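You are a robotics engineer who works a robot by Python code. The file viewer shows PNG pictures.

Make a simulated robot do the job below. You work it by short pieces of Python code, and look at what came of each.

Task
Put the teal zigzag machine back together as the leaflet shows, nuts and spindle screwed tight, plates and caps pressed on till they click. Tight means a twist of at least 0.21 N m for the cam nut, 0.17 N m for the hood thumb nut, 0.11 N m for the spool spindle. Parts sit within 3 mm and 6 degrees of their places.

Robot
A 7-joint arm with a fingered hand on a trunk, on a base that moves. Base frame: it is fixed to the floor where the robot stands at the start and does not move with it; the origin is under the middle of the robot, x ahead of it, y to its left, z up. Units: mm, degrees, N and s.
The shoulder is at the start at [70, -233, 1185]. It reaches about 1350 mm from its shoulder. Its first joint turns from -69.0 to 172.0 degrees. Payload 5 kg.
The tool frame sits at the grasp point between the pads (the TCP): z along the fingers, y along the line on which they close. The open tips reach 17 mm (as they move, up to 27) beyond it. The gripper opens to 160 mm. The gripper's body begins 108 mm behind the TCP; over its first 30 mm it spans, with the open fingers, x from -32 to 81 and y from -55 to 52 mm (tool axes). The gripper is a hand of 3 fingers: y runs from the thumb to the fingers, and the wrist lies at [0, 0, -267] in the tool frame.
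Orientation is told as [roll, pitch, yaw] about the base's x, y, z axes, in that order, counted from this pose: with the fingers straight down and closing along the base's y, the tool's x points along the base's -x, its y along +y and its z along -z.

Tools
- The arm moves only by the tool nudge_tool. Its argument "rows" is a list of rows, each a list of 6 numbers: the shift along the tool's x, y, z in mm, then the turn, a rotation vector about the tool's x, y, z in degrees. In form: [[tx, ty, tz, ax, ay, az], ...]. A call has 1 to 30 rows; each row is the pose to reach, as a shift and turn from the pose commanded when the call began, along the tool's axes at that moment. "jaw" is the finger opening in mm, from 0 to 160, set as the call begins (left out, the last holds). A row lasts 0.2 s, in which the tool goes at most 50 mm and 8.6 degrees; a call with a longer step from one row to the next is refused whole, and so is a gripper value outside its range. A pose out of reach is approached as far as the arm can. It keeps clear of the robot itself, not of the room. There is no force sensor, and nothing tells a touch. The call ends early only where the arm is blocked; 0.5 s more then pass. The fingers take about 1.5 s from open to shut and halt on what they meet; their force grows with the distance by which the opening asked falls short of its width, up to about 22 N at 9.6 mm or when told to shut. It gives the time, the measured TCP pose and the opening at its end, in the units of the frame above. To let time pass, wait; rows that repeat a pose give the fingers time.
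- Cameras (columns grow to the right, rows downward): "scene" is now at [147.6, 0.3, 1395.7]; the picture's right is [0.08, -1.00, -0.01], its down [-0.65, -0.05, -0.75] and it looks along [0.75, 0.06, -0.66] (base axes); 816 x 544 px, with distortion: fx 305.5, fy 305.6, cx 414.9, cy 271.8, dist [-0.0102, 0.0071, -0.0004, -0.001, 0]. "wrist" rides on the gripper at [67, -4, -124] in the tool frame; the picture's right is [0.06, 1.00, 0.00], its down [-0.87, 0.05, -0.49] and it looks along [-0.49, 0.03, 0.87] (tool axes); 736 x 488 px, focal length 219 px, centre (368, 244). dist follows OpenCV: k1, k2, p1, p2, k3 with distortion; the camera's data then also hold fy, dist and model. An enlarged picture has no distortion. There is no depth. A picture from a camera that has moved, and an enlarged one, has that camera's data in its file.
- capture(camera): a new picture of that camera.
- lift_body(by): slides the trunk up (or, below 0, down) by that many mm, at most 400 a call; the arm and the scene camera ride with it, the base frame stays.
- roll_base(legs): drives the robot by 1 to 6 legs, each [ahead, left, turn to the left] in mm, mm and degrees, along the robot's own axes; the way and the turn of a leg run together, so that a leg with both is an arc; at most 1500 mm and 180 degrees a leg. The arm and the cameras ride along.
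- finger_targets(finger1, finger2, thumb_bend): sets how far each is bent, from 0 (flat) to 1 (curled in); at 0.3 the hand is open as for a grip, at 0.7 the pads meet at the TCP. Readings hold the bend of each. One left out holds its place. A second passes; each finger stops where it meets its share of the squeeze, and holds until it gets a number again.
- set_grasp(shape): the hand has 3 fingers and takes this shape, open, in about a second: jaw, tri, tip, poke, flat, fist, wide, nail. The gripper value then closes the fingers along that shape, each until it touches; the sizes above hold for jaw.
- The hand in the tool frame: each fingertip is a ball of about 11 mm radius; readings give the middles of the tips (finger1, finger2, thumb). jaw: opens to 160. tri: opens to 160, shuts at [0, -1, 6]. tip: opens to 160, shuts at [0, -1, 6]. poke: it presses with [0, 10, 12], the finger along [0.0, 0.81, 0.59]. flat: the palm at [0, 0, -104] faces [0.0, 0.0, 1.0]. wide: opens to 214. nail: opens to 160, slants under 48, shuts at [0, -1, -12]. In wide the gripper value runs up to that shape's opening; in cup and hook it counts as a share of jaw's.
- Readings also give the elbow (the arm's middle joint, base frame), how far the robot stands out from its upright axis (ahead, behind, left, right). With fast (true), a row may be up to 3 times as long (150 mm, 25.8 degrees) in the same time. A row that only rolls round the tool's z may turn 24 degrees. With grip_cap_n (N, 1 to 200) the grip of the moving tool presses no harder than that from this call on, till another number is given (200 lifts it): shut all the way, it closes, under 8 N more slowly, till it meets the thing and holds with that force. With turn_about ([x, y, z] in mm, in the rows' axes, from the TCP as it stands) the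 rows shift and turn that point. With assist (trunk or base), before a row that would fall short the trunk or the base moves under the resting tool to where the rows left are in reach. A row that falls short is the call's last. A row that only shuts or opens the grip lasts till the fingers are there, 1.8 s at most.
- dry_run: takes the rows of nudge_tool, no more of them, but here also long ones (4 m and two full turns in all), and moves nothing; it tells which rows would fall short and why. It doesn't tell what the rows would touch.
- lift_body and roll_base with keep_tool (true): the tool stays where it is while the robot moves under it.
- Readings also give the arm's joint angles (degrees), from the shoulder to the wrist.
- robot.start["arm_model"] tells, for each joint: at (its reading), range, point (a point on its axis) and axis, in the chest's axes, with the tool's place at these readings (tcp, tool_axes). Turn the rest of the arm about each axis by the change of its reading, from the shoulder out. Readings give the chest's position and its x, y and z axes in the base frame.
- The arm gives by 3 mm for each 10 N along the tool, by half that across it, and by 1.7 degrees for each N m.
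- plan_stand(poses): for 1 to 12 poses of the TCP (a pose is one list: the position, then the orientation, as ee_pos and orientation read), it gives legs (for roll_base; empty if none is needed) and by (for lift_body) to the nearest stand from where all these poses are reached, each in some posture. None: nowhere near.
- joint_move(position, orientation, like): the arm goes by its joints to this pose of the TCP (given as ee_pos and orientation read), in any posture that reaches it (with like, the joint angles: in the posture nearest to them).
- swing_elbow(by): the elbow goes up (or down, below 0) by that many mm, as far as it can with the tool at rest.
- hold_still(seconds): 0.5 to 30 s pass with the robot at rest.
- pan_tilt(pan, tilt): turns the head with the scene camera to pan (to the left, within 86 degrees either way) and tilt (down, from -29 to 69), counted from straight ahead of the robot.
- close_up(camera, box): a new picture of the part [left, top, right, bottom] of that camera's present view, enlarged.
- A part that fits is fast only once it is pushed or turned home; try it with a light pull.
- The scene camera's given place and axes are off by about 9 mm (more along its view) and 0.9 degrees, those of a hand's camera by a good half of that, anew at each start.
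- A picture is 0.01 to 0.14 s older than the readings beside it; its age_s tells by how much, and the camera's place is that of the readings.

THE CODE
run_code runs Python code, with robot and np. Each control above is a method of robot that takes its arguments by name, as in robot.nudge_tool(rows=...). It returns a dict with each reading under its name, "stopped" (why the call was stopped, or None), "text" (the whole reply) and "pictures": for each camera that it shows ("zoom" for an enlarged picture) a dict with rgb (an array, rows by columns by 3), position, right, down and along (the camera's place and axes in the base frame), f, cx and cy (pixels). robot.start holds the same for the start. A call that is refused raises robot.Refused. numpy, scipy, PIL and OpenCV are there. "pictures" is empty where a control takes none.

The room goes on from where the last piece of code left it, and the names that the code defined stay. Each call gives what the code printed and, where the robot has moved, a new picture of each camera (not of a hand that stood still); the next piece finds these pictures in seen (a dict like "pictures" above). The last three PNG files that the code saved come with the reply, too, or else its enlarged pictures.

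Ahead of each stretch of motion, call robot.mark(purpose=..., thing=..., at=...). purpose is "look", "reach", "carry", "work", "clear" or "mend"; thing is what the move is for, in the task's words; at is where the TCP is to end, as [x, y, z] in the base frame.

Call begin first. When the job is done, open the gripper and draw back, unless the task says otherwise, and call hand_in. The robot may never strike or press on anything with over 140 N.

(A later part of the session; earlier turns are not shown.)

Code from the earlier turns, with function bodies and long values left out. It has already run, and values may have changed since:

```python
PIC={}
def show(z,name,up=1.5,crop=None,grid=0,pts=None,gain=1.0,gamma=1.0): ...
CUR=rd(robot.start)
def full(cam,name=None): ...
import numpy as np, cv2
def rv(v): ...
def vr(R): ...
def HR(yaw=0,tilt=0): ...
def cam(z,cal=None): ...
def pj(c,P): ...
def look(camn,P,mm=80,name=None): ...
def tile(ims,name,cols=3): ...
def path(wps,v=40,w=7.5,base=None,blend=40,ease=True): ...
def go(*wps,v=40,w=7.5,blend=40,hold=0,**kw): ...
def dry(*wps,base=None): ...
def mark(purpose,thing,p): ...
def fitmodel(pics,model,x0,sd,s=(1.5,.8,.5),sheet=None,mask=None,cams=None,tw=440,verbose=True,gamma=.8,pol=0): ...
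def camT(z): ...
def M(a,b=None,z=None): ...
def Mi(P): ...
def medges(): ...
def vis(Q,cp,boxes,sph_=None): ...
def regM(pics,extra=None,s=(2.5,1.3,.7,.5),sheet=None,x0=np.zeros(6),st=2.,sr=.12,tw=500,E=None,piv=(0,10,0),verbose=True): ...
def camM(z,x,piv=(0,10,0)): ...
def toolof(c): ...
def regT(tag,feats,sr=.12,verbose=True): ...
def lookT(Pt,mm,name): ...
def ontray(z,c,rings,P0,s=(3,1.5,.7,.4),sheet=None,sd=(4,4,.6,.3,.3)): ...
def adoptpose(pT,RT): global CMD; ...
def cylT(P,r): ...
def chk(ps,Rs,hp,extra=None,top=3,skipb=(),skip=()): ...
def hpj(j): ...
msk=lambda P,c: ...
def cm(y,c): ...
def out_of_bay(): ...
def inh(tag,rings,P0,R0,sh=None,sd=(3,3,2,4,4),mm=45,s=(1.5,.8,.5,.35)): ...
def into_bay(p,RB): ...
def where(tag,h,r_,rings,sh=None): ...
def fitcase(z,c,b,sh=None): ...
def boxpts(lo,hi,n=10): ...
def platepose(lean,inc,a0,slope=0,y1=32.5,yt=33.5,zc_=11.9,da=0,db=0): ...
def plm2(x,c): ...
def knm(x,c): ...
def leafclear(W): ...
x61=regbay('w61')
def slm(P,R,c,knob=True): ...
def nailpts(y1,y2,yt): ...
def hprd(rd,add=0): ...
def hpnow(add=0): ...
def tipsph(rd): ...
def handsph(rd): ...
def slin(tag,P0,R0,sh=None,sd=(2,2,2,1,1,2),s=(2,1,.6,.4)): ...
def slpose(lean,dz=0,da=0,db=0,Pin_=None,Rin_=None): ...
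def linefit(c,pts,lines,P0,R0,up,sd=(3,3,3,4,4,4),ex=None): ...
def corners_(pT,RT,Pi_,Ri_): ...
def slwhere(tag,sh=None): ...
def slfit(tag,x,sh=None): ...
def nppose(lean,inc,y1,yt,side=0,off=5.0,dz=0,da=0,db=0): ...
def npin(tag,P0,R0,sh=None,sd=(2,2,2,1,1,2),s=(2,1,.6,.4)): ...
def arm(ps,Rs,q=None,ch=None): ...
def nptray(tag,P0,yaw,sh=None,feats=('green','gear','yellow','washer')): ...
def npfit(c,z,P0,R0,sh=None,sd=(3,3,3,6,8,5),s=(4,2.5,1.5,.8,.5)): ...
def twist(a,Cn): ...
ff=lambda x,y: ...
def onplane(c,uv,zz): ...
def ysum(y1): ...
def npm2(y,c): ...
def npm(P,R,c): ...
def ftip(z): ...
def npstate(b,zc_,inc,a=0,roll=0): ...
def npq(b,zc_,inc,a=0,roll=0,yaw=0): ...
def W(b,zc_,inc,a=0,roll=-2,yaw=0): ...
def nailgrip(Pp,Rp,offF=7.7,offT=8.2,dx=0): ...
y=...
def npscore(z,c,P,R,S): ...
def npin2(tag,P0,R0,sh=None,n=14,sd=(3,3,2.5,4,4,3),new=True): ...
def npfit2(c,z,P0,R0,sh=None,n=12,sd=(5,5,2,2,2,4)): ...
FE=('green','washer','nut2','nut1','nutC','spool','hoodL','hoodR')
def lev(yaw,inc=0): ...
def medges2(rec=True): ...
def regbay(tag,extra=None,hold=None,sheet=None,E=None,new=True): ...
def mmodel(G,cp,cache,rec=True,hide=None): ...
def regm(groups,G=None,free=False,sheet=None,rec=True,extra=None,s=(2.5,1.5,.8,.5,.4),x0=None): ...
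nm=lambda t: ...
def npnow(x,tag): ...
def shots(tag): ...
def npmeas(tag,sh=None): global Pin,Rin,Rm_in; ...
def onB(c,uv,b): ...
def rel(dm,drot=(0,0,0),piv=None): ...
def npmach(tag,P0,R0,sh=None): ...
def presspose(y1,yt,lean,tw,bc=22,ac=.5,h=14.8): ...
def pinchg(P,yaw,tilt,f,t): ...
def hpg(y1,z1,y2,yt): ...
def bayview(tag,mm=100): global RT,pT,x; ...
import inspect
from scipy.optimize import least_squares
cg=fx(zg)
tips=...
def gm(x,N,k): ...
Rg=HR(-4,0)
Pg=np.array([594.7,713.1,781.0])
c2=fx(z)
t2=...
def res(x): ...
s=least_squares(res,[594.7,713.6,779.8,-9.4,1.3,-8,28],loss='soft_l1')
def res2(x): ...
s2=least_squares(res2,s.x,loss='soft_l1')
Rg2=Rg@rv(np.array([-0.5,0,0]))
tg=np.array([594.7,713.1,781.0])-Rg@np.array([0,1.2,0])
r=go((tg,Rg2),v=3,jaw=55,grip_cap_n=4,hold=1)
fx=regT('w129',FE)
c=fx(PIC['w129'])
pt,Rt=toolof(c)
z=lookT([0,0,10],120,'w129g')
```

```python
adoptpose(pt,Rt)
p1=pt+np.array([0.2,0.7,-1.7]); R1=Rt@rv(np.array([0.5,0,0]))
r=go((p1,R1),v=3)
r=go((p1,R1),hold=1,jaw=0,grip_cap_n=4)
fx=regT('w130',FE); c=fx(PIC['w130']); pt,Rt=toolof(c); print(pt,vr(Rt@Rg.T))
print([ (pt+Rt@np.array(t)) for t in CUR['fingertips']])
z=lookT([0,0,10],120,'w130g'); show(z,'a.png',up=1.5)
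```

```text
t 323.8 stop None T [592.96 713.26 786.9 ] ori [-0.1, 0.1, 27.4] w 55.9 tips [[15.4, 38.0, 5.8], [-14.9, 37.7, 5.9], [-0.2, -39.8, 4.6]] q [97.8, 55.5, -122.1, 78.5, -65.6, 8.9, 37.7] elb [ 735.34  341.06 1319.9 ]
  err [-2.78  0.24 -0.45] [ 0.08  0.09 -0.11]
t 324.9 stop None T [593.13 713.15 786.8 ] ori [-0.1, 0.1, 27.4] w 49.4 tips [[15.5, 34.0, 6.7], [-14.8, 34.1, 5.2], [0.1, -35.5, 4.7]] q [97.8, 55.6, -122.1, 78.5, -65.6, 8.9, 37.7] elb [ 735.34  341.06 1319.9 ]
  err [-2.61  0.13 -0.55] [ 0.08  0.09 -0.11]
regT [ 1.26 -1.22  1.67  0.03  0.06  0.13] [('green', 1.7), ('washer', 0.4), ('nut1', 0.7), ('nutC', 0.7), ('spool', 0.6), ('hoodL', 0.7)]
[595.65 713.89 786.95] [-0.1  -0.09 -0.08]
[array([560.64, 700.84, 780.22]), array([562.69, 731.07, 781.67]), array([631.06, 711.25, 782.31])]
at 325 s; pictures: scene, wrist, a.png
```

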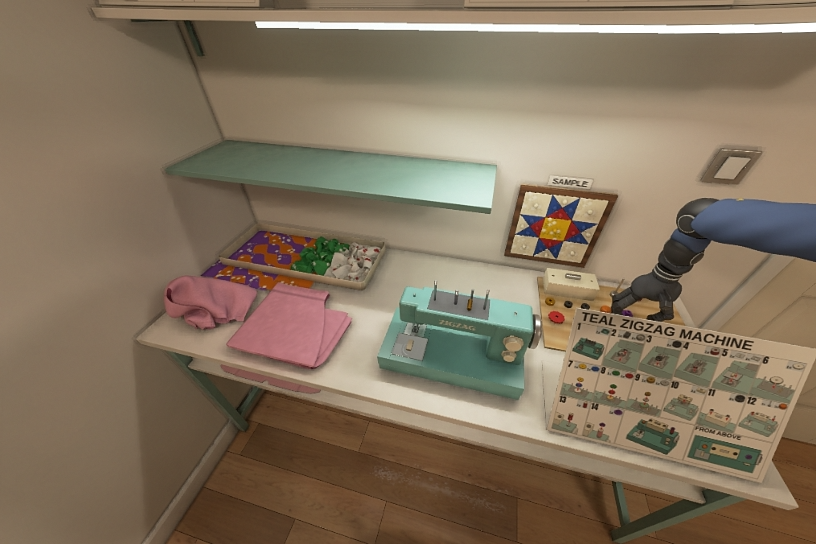

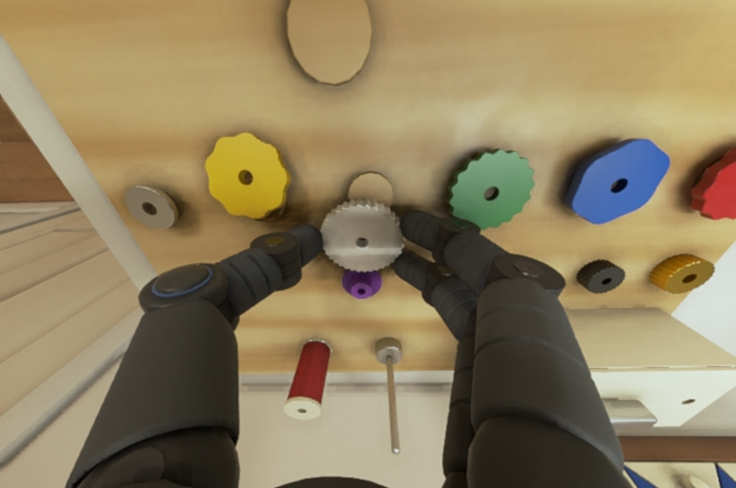

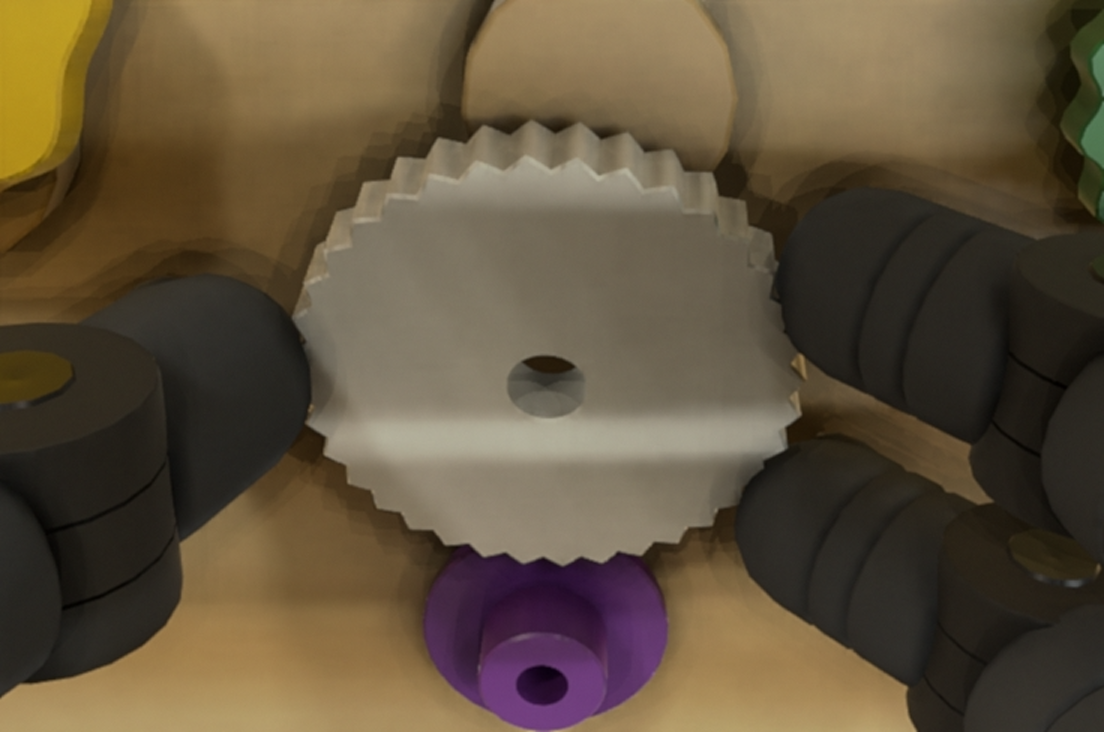

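```python
adoptpose(pt,Rt)
mark('carry','white gear',M((101.6,21.2,200)))
r=go((pt+[0,-2,8],Rt),(pt+[0,-4,35],Rt),v=12,blend=4)
print(tipsph(CUR))
def outline(kind):
    if kind=='gear':
        P=[];Tn=[]
        for k in range(36):
            for sgn in (1,-1):
                a=np.radians(10*k); b=np.radians(10*k+5*sgn)
                A=27.85*np.array([np.cos(a),np.sin(a),0]); B=26.1*np.array([np.cos(b),np.sin(b),0])
                for t in (0.3,0.6):
                    P.append(A+(B-A)*t); Tn.append((B-A)/np.linalg.norm(B-A))
        return np.array(P),np.array(Tn)
    N,r0,a=kind
    th=np.linspace(0,2*np.pi,120,endpoint=False)
    rr=r0+a*np.cos(N*th); dr=-a*N*np.sin(N*th)
    P=np.c_[rr*np.cos(th),rr*np.sin(th),0*th]; Tn=np.c_[dr*np.cos(th)-rr*np.sin(th),dr*np.sin(th)+rr*np.cos(th),0*th]
    return P,Tn/np.linalg.norm(Tn,axis=1)[:,None]
def omodel(kind,P0,R0,rh=4.2,th=8):
    P,Tn=outline(kind)
    t=np.linspace(0,2*np.pi,32,endpoint=False); H=np.c_[rh*np.cos(t),rh*np.sin(t),0*t]; Ht=np.c_[-np.sin(t),np.cos(t),0*t]
    def m(x,c):
        R=rv(np.array([x[3],x[4],0.]))@R0@rv(np.array([0,0,x[5]])); O=P0+x[:3]
        return [np.array([O+P@R.T,Tn@R.T]),np.array([O+H@R.T,Ht@R.T])]
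    return m
z=lookT([0,0,10],100,'w131g'); show(z,'a.png',up=1.5)
# predicted in-hand pose from the pose on the tray
Rgear=rv(np.array([s.x[3],s.x[4],0.]))@rv(np.array([0,0,s.x[5]]))
Pin=Rt.T@(s.x[:3]-pt); Rin=Rt.T@Rgear; print(Pin,Rin)
ct=camT(z); mk=tipsph(z['rd']).copy(); mk[:,3]+=1.2
y=fitmodel([z],omodel('gear',Pin,Rin),np.zeros(6),(2,2,2,4,4,4),s=(1.0,0.6,0.4,0.3),cams=[ct],mask=mk,sheet='b.png',tw=900)
print(y)
```

```text
t 326.2 stop None T [594.52 710.65 822.5 ] ori [-0.1, 0.0, 27.4] w 49.0 tips [[15.5, 34.0, 6.7], [-15.3, 32.4, 6.3], [0.1, -35.5, 4.7]] q [101.0, 56.5, -122.3, 80.6, -68.1, 9.2, 38.2] elb [ 741.85  333.89 1339.5 ]
  err [-1.12  0.76  0.55] [ 0.09 -0.01 -0.12]
[[  15.     34.      5.97   11.  ]
 [  15.     36.92    1.71   11.  ]
 [  15.     39.26   -1.7    11.3 ]
 [  15.     41.6    -5.11   11.6 ]
 [  15.     43.94   -8.51   11.9 ]
 [  15.     46.28  -11.92   12.2 ]
 [  15.     48.62  -15.33   12.5 ]
 [  15.     48.62  -15.33   12.5 ]
 [  15.     50.87  -22.61   12.8 ]
 [  15.     53.12  -29.89   13.1 ]
 [  15.     55.36  -37.17   13.4 ]
 [  15.     57.61  -44.45   13.7 ]
 [  15.     59.86  -51.74   14.  ]
 [  15.     59.86  -51.74   14.  ]
 [  15.     56.45  -60.06   14.  ]
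 [  15.     53.04  -68.38   14.  ]
 [  15.     49.63  -76.71   14.  ]
 [  15.     46.23  -85.03   14.  ]
 [  15.     42.82  -93.35   14.  ]
 [  15.     39.41 -101.68   14.  ]
 [  15.     36.   -110.     14.  ]
 [ -15.     32.4     5.96   11.  ]
 [ -15.     35.46    1.74   11.  ]
 [ -15.     37.91   -1.63   11.3 ]
 [ -15.     40.35   -5.     11.6 ]
 [ -15.     42.8    -8.38   11.9 ]
 [ -15.     45.25  -11.75   12.2 ]
 [ -15.     47.69  -15.12   12.5 ]
 [ -15.     47.69  -15.12   12.5 ]
 [ -15.     50.09  -22.41   12.8 ]
 [ -15.     52.48  -29.69   13.1 ]
 [ -15.     54.87  -36.97   13.4 ]
 [ -15.     57.27  -44.26   13.7 ]
 [ -15.     59.66  -51.54   14.  ]
 [ -15.     59.66  -51.54   14.  ]
 [ -15.     56.28  -59.89   14.  ]
 [ -15.     52.9   -68.25   14.  ]
 [ -15.     49.52  -76.6    14.  ]
 [ -15.     46.14  -84.95   14.  ]
 [ -15.     42.76  -93.3    14.  ]
 [ -15.     39.38 -101.65   14.  ]
 [ -15.     36.   -110.     14.  ]
 [   0.    -35.5     4.09   12.  ]
 [   0.    -37.26   -0.42   12.  ]
 [   0.    -38.66   -4.03   12.3 ]
 [   0.    -40.07   -7.63   12.6 ]
 [   0.    -41.47  -11.24   12.9 ]
 [   0.    -42.87  -14.85   13.2 ]
 [   0.    -44.28  -18.46   13.5 ]
 [   0.    -44.28  -18.46   13.5 ]
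 [   0.    -47.01  -26.48   14.2 ]
 [   0.    -49.75  -34.51   14.9 ]
 [   0.    -52.48  -42.53   15.6 ]
 [   0.    -55.22  -50.56   16.3 ]
 [   0.    -57.95  -58.58   17.  ]
 [   0.    -57.95  -58.58   17.  ]
 [   0.    -54.82  -66.64   17.14]
 [   0.    -51.68  -74.7    17.29]
 [   0.    -48.54  -82.76   17.43]
 [   0.    -45.41  -90.82   17.57]
 [   0.    -42.27  -98.88   17.71]
 [   0.    -39.14 -106.94   17.86]
 [   0.    -36.   -115.     18.  ]
 [ -14.    -36.   -125.     20.  ]
 [ -14.    -36.   -140.     20.  ]
 [ -14.    -36.   -155.     20.  ]
 [ -14.    -18.   -125.     20.  ]
 [ -14.    -18.   -140.     20.  ]
 [ -14.    -18.   -155.     20.  ]
 [ -14.      0.   -125.     20.  ]
 [ -14.      0.   -140.     20.  ]
 [ -14.      0.   -155.     20.  ]
 [ -14.     17.   -125.     20.  ]
 [ -14.     17.   -140.     20.  ]
 [ -14.     17.   -155.     20.  ]
 [ -14.     34.   -125.     20.  ]
 [ -14.     34.   -140.     20.  ]
 [ -14.     34.   -155.     20.  ]
 [  15.    -36.   -125.     20.  ]
 [  15.    -36.   -140.     20.  ]
 [  15.    -36.   -155.     20.  ]
 [  15.    -18.   -125.     20.  ]
 [  15.    -18.   -140.     20.  ]
 [  15.    -18.   -155.     20.  ]
 [  15.      0.   -125.     20.  ]
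 [  15.      0.   -140.     20.  ]
 [  15.      0.   -155.     20.  ]
 [  15.     17.   -125.     20.  ]
 [  15.     17.   -140.     20.  ]
 [  15.     17.   -155.     20.  ]
 [  15.     34.   -125.     20.  ]
 [  15.     34.   -140.     20.  ]
 [  15.     34.   -155.     20.  ]
 [   0.      0.   -185.     42.  ]
 [   0.      0.   -210.     42.  ]
 [   0.      0.   -240.     42.  ]
 [   0.      0.   -270.     42.  ]
 [  70.      0.   -126.     22.  ]
 [  45.      0.   -130.     12.  ]]
[0.73 0.89 6.29] [[ 0.07 -0.98 -0.16]
 [-1.   -0.07 -0.02]
 [ 0.    0.16 -0.99]]
Traceback (most recent call last):
  File "code284", line 32, in <module>
    y=fitmodel([z],omodel('gear',Pin,Rin),np.zeros(6),(2,2,2,4,4,4),s=(1.0,0.6,0.4,0.3),cams=[ct],mask=mk,sheet='b.png',tw=900)
TypeError: 'numpy.ndarray' object is not callable
at 326 s; pictures: scene, wrist, a.png
```

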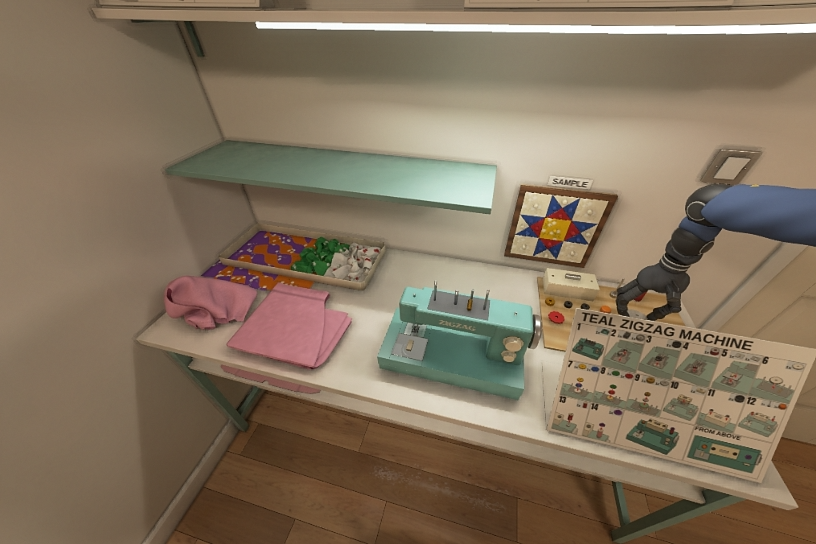

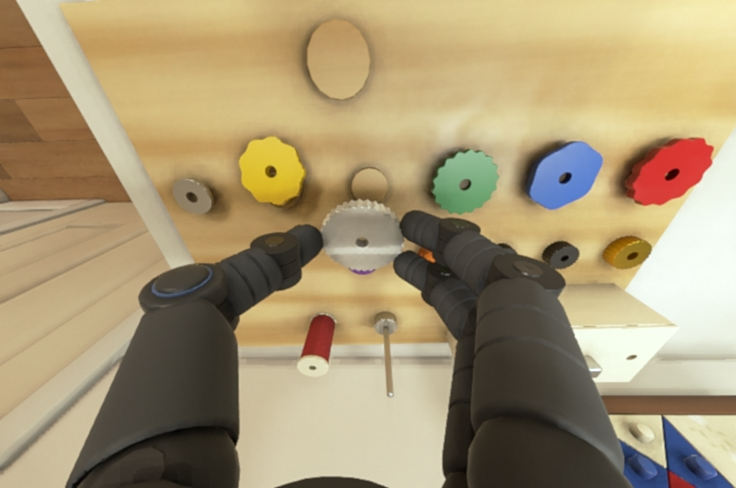

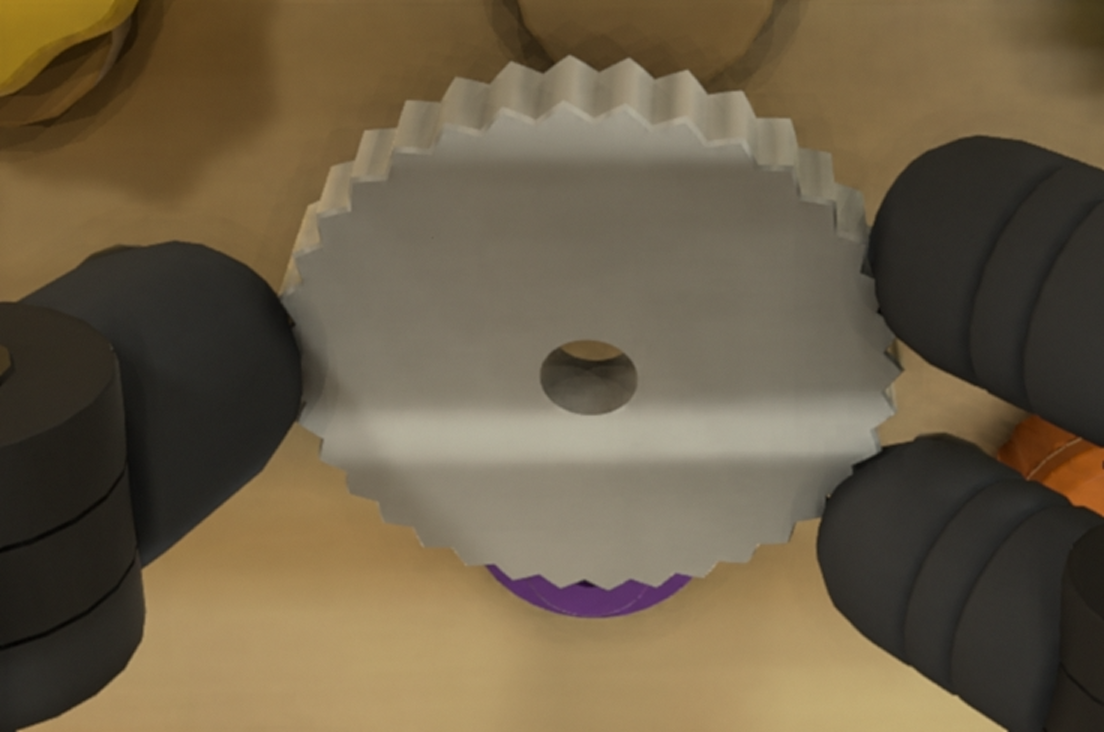

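```python
def probe(*a):
    print([np.shape(q) if not isinstance(q,dict) else 'dict' for q in a]); raise StopIteration
try: fitmodel([z],omodel('gear',Pin,Rin),np.zeros(6),(2,2,2,4,4,4),s=(1.0,),cams=[ct],mask=probe)
except StopIteration: pass
lam=[c_ for c_ in inh.__code__.co_consts if hasattr(c_,'co_names')][0]; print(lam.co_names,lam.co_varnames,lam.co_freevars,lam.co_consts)
lam=[c_ for c_ in ontray.__code__.co_consts if hasattr(c_,'co_names')][0]; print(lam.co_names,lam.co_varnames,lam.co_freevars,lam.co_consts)
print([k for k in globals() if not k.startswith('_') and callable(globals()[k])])
```

```text
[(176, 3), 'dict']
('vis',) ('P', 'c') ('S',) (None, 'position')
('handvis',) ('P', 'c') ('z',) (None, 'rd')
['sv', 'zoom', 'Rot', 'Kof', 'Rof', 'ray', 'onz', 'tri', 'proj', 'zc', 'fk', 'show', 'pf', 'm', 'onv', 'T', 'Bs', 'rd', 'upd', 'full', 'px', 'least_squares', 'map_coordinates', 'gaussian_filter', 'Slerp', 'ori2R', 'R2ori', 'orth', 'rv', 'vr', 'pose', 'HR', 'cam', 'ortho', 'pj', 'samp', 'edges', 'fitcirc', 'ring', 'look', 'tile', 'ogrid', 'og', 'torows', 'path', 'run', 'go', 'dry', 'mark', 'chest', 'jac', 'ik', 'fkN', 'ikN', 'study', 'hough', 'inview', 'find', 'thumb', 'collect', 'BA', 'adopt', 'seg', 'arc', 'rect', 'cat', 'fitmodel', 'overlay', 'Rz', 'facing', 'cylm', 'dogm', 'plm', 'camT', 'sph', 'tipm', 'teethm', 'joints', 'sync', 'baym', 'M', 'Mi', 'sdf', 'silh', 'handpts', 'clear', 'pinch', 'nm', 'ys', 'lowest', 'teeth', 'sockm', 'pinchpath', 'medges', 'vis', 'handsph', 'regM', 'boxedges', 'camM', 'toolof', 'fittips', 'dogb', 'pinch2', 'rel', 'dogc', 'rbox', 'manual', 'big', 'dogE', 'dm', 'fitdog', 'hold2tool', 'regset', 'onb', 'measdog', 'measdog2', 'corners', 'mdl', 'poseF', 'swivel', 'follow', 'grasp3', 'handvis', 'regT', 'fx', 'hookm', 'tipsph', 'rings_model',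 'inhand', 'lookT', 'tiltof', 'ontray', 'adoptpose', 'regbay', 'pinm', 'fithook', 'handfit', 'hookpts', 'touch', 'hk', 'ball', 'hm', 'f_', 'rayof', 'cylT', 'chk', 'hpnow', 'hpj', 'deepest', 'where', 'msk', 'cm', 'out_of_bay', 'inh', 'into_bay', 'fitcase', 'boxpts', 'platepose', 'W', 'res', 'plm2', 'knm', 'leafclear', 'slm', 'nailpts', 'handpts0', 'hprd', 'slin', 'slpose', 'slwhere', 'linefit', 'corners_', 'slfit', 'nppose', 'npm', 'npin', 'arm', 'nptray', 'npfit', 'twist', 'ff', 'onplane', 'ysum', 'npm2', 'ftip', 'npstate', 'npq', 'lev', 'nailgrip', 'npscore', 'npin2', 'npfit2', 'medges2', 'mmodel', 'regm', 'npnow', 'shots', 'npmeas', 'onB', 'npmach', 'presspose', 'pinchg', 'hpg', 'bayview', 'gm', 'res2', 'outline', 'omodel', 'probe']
at 326 s; pictures: none, as the robot has not moved
```

```python
def inho(tag,kind,P0,R0,sh=None,sd=(2,2,2,4,4,4),mm=90,s=(1.0,0.6,0.4,0.3),z=None,rh=4.2):
    if z is None: z=lookT(list(P0),mm,tag)
    c=camT(z); S=tipsph(z['rd']).copy(); S[:,3]+=0.6
    y=fitmodel([z],omodel(kind,P0,R0,rh),np.zeros(6),sd,s=s,cams=[c],mask=lambda P,c:vis(P,c['position'],S),sheet=sh,tw=900,verbose=False)
    R=rv(np.array([y[3],y[4],0.]))@R0@rv(np.array([0,0,y[5]])); P=P0+y[:3]
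    print('in hand',P,'normal',R[:,2],'tilt',np.degrees(np.arcsin(R[:2,2])))
    return P,R
Pin,Rin=inho('w131g','gear',Pin,Rin,'a.png',z=z)
Pin,Rin=inho('w131g','gear',Pin,Rin,'a.png',z=z)
print([k for k in PIC if k.startswith(('w61','s61','s99','w9_')) or 'top' in k])
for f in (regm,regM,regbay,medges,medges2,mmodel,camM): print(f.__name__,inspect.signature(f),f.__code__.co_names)
tile([PIC[k]['rgb'] for k in ('w61_sl','w61_pl','w61_pc','w61_pr')],'b.png',cols=2)
```

```text
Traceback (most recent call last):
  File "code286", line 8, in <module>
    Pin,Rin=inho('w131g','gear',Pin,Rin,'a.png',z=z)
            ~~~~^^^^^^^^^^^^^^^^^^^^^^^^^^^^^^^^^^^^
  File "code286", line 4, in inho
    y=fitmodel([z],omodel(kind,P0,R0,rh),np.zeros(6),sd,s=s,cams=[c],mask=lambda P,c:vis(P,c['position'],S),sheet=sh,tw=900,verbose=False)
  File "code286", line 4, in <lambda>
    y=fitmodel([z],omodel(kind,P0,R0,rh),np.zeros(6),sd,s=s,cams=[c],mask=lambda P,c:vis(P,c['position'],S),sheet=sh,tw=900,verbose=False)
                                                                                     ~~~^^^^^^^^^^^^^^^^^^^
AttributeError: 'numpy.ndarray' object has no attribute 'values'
at 326 s; pictures: none, as the robot has not moved
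```

```python
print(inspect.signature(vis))
def inho(tag,kind,P0,R0,sh=None,sd=(2,2,2,4,4,4),mm=90,s=(1.0,0.6,0.4,0.3),z=None,rh=4.2):
    if z is None: z=lookT(list(P0),mm,tag)
    c=camT(z); S=tipsph(z['rd']).copy(); S[:,3]+=0.6
    y=fitmodel([z],omodel(kind,P0,R0,rh),np.zeros(6),sd,s=s,cams=[c],mask=lambda P,c:vis(P,c['position'],{},S),sheet=sh,tw=900,verbose=False)
    R=rv(np.array([y[3],y[4],0.]))@R0@rv(np.array([0,0,y[5]])); P=P0+y[:3]
    print('in hand',P,'normal',R[:,2],'tilt',np.degrees(np.arcsin(R[:2,2])))
    return P,R
Pin,Rin=inho('w131g','gear',Pin,Rin,'a.png',z=z)
Pin,Rin=inho('w131g','gear',Pin,Rin,'a.png',z=z)
print([k for k in PIC if k.startswith(('w61','s61','s99','w9_')) or 'top' in k])
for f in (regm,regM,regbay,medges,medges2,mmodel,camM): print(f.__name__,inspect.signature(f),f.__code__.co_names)
tile([PIC[k]['rgb'] for k in ('w61_sl','w61_pl','w61_pc','w61_pr')],'b.png',cols=2)
```

```text
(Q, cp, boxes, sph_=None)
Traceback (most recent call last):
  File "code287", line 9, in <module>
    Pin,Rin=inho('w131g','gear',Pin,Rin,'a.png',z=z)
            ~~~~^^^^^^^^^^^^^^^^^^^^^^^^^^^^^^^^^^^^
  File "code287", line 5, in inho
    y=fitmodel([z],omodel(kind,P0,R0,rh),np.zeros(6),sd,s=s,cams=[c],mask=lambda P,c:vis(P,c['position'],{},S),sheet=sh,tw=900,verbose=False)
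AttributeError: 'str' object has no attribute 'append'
at 326 s; pictures: none, as the robot has not moved
```

```python
sh=[]
Pin,Rin=inho('w131g','gear',Pin,Rin,None,z=z)
Pin,Rin=inho('w131g','gear',Pin,Rin,sh,z=z)
tile(sh,'a.png',cols=1)
print([k for k in PIC if k.startswith(('w61','s61','s99','w9_')) or 'top' in k])
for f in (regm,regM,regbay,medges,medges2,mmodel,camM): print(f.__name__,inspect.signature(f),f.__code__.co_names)
tile([PIC[k]['rgb'] for k in ('w61_sl','w61_pl','w61_pc','w61_pr')],'b.png',cols=2)
```

```text
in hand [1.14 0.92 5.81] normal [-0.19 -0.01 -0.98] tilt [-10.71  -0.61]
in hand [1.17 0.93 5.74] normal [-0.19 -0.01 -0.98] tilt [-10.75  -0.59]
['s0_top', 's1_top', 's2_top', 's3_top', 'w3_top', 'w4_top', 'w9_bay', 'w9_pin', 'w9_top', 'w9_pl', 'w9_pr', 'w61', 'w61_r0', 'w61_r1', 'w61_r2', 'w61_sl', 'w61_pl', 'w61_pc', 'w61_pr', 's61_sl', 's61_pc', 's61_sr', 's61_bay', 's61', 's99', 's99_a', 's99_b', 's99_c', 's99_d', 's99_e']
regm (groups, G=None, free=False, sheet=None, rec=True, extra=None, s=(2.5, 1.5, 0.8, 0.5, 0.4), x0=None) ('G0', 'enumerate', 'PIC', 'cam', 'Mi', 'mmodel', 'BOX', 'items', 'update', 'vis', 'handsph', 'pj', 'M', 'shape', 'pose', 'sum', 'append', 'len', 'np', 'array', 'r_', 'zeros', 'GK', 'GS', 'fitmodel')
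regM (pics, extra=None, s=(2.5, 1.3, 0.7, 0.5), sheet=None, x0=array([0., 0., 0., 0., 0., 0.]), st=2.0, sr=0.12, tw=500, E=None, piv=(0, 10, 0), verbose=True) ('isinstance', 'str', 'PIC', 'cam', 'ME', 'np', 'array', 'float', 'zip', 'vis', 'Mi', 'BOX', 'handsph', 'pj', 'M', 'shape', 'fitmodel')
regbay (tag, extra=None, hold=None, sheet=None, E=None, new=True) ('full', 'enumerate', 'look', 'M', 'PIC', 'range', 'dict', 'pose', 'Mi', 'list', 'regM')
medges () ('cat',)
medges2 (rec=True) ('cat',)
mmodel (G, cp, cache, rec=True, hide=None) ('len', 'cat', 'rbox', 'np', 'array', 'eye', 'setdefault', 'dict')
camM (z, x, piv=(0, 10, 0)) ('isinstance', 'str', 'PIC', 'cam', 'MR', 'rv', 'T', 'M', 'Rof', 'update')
at 326 s; pictures: a.png, b.png
```

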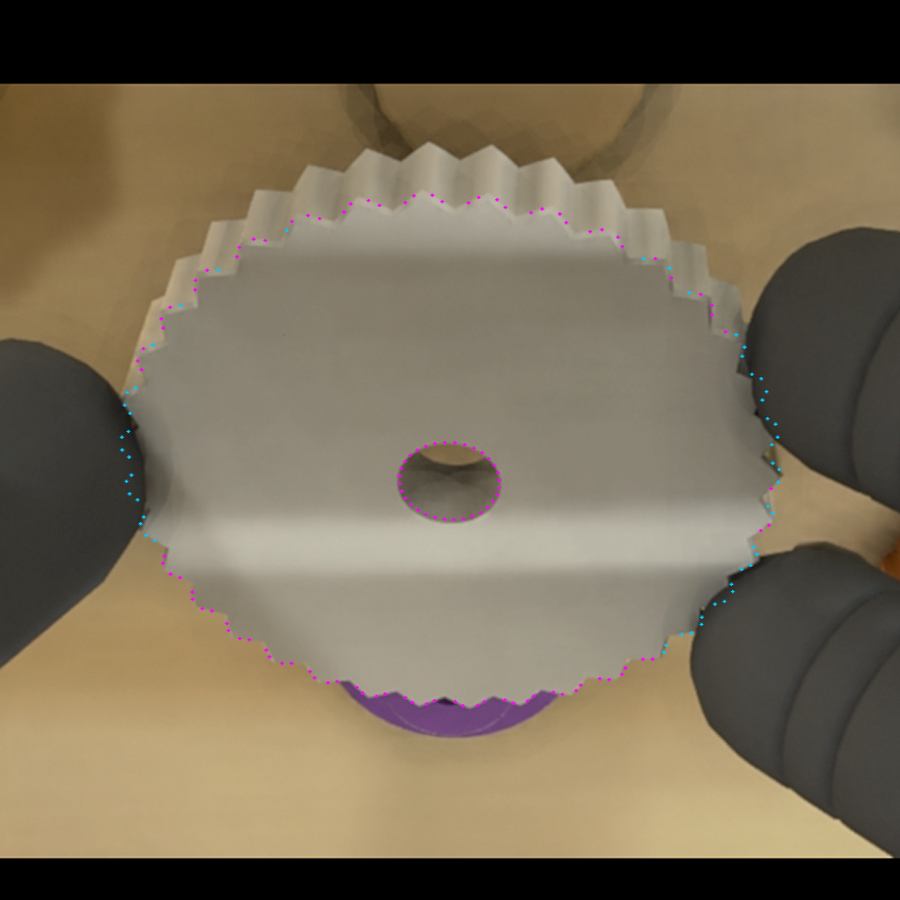

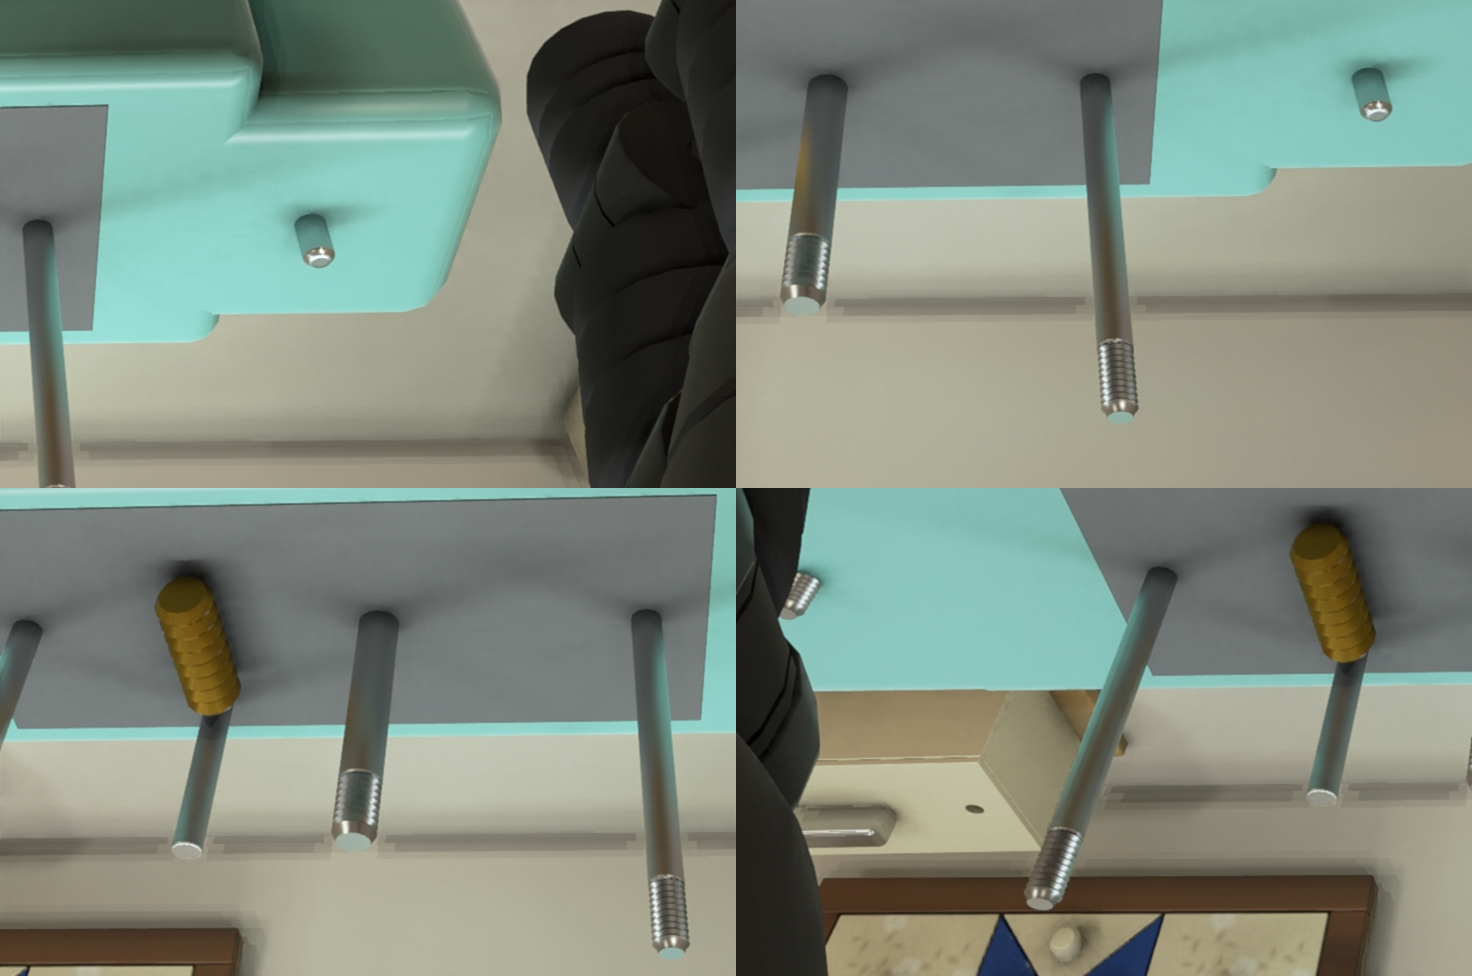

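```python
def level(Pin,Rin,Pm,yaw):
    """tool pose (table) that puts the part's top centre at table point Pm, level, hand yaw as given"""
    R0=HR(yaw,0); n=R0@Rin[:,2]; ax=np.cross(n,[0,0,1.]); an=np.degrees(np.arcsin(np.linalg.norm(ax)))
    R=rv(ax/max(np.linalg.norm(ax),1e-9)*an)@R0
    return np.array(Pm)-R@Pin,R
PC=np.array([101.6,21.2,179.8])
p,R=level(Pin,Rin,M(PC+[0,0,8+72]),91); print(p,R@Rin[:,2])
wps=[([540,690,940],HR(10,3)),([330,600,1075],HR(50,7)),(p+[50,15,6],HR(84,10)),(p,R)]
d=dry(*wps); ps,Rs=path(wps); print(chk(ps,Rs,hpnow(),top=3)); A=arm(ps,Rs); print(min(leafclear(a[3]) for a in A), np.round(A[-1][0]))
if 'every row is in reach' in d['text']:
    r=go(*wps)
    Pin,Rin=inho('w132g','gear',Pin,Rin)
    zw=full('wrist','w132'); show(zw,'a.png',up=2)
```

```text
[  73.95  484.6  1087.02] [-0.  0.  1.]
every row is in reach
fingertips at the last pose, as now bent (base frame): [[428.0, 163.0, 1076.0], [413.0, 188.0, 1081.0], [480.0, 213.0, 1081.0]]
[(45.8, 'f1tip', 'tray', 1), (52.0, 'f1tip', 'postR', 16), (66.5, 'f2tip', 'postL', 19)]
191.87460058163683 [ 117.   34. -107.  118.  -67.   18.    5.]
t 330.6 stop None T [  71.82  483.92 1086.4 ] ori [-0.9, -10.8, 122.7] w 48.7 tips [[15.5, 34.0, 6.7], [-15.3, 32.4, 6.3], [0.1, -35.5, 4.7]] q [119.7, 32.8, -109.5, 118.7, -64.6, 18.3, 6.7] elb [ 552.94  401.26 1525.2 ]
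  err [-2.13 -0.68 -0.62] [ 0.29  0.06 -0.01]
in hand [0.99 0.92 5.94] normal [-0.19 -0.01 -0.98] tilt [-11.19  -0.66]
at 331 s; pictures: scene, wrist, a.png
```

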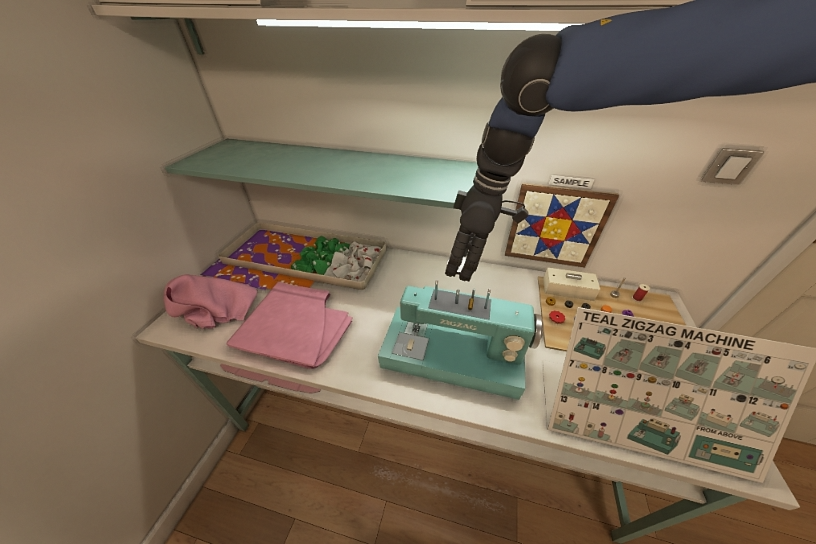

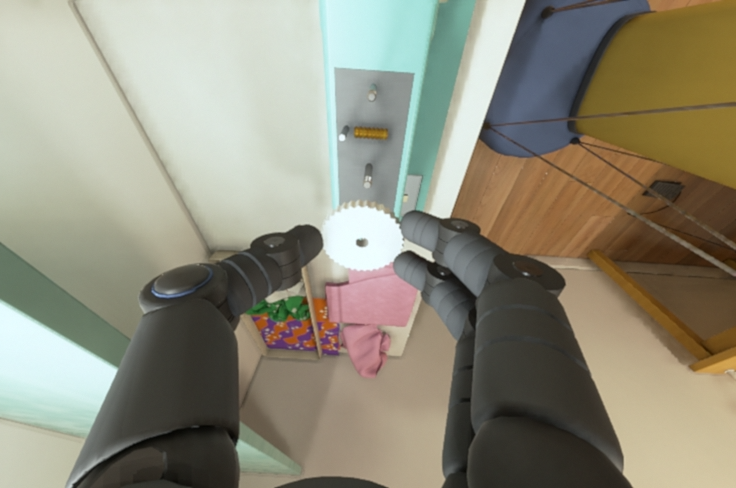

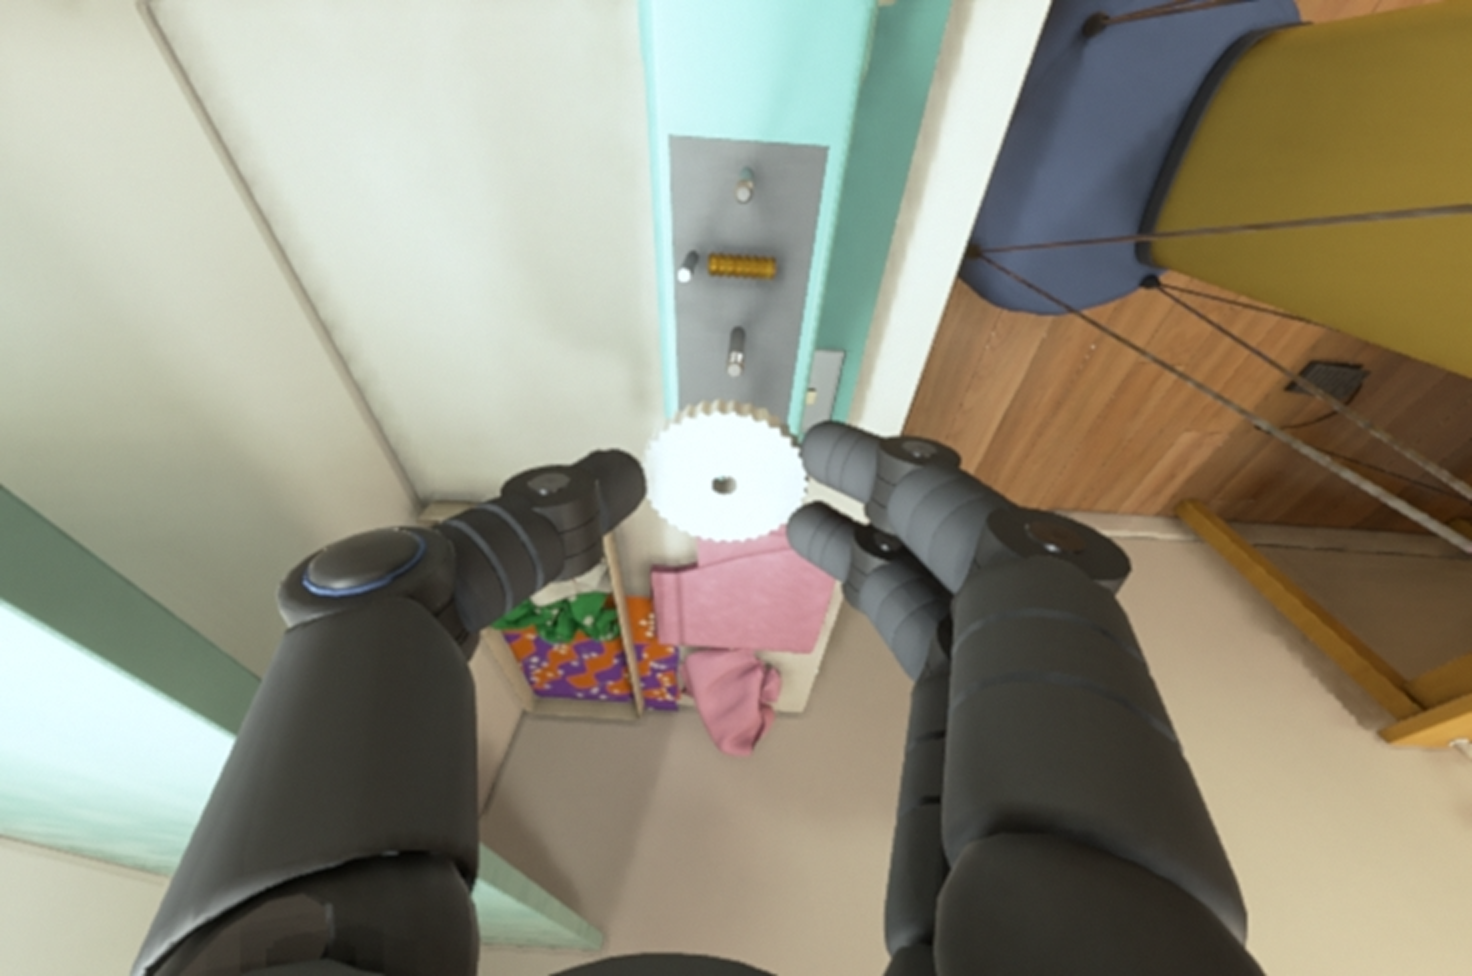

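```python
za=look('wrist',M((101.6,21.2,160)),60,'w132_c'); zb=look('wrist',M((137,30,150)),90,'w132_f'); zc_=look('wrist',M((175,21,160)),100,'w132_r')
zd=look('wrist',M((140,21,134)),190,'w132_all')
sa=look('scene',M((20,21,160)),130,'s132_l'); sb=look('scene',M((110,21,160)),130,'s132_c'); sc_=look('scene',M((215,21,160)),130,'s132_r')
tile([q['rgb'] for q in (za,zb,zc_,zd)],'a.png',cols=2)
tile([q['rgb'] for q in (sa,sb,sc_)],'b.png',cols=2)
print(x61)
for k in ('w9_top','w9_pl','w9_pr','w3_top','w4_top','w61_pc','w132_c','s132_c','s61_pc'): print(k,Mi(cam(PIC[k])['position']))
tile([PIC[k]['rgb'] for k in ('w9_top','w9_pl','w9_pr','w3_top','w4_top')],'c.png',cols=2)
```

```text
[ 0.16  0.7   0.62  0.3  -0.22  0.07]
w9_top [  66.31 -141.89  197.97]
w9_pl [  66.31 -141.89  197.97]
w9_pr [  66.31 -141.89  197.97]
w3_top [ 529.17 -125.11  703.29]
w4_top [424.37 -69.71 467.49]
w61_pc [  62.33 -183.55  295.49]
w132_c [187.97  17.36 368.44]
s132_c [ 127.99 -499.93  684.34]
s61_pc [ 128.03 -500.43  674.04]
at 331 s; pictures: a.png, b.png, c.png
```

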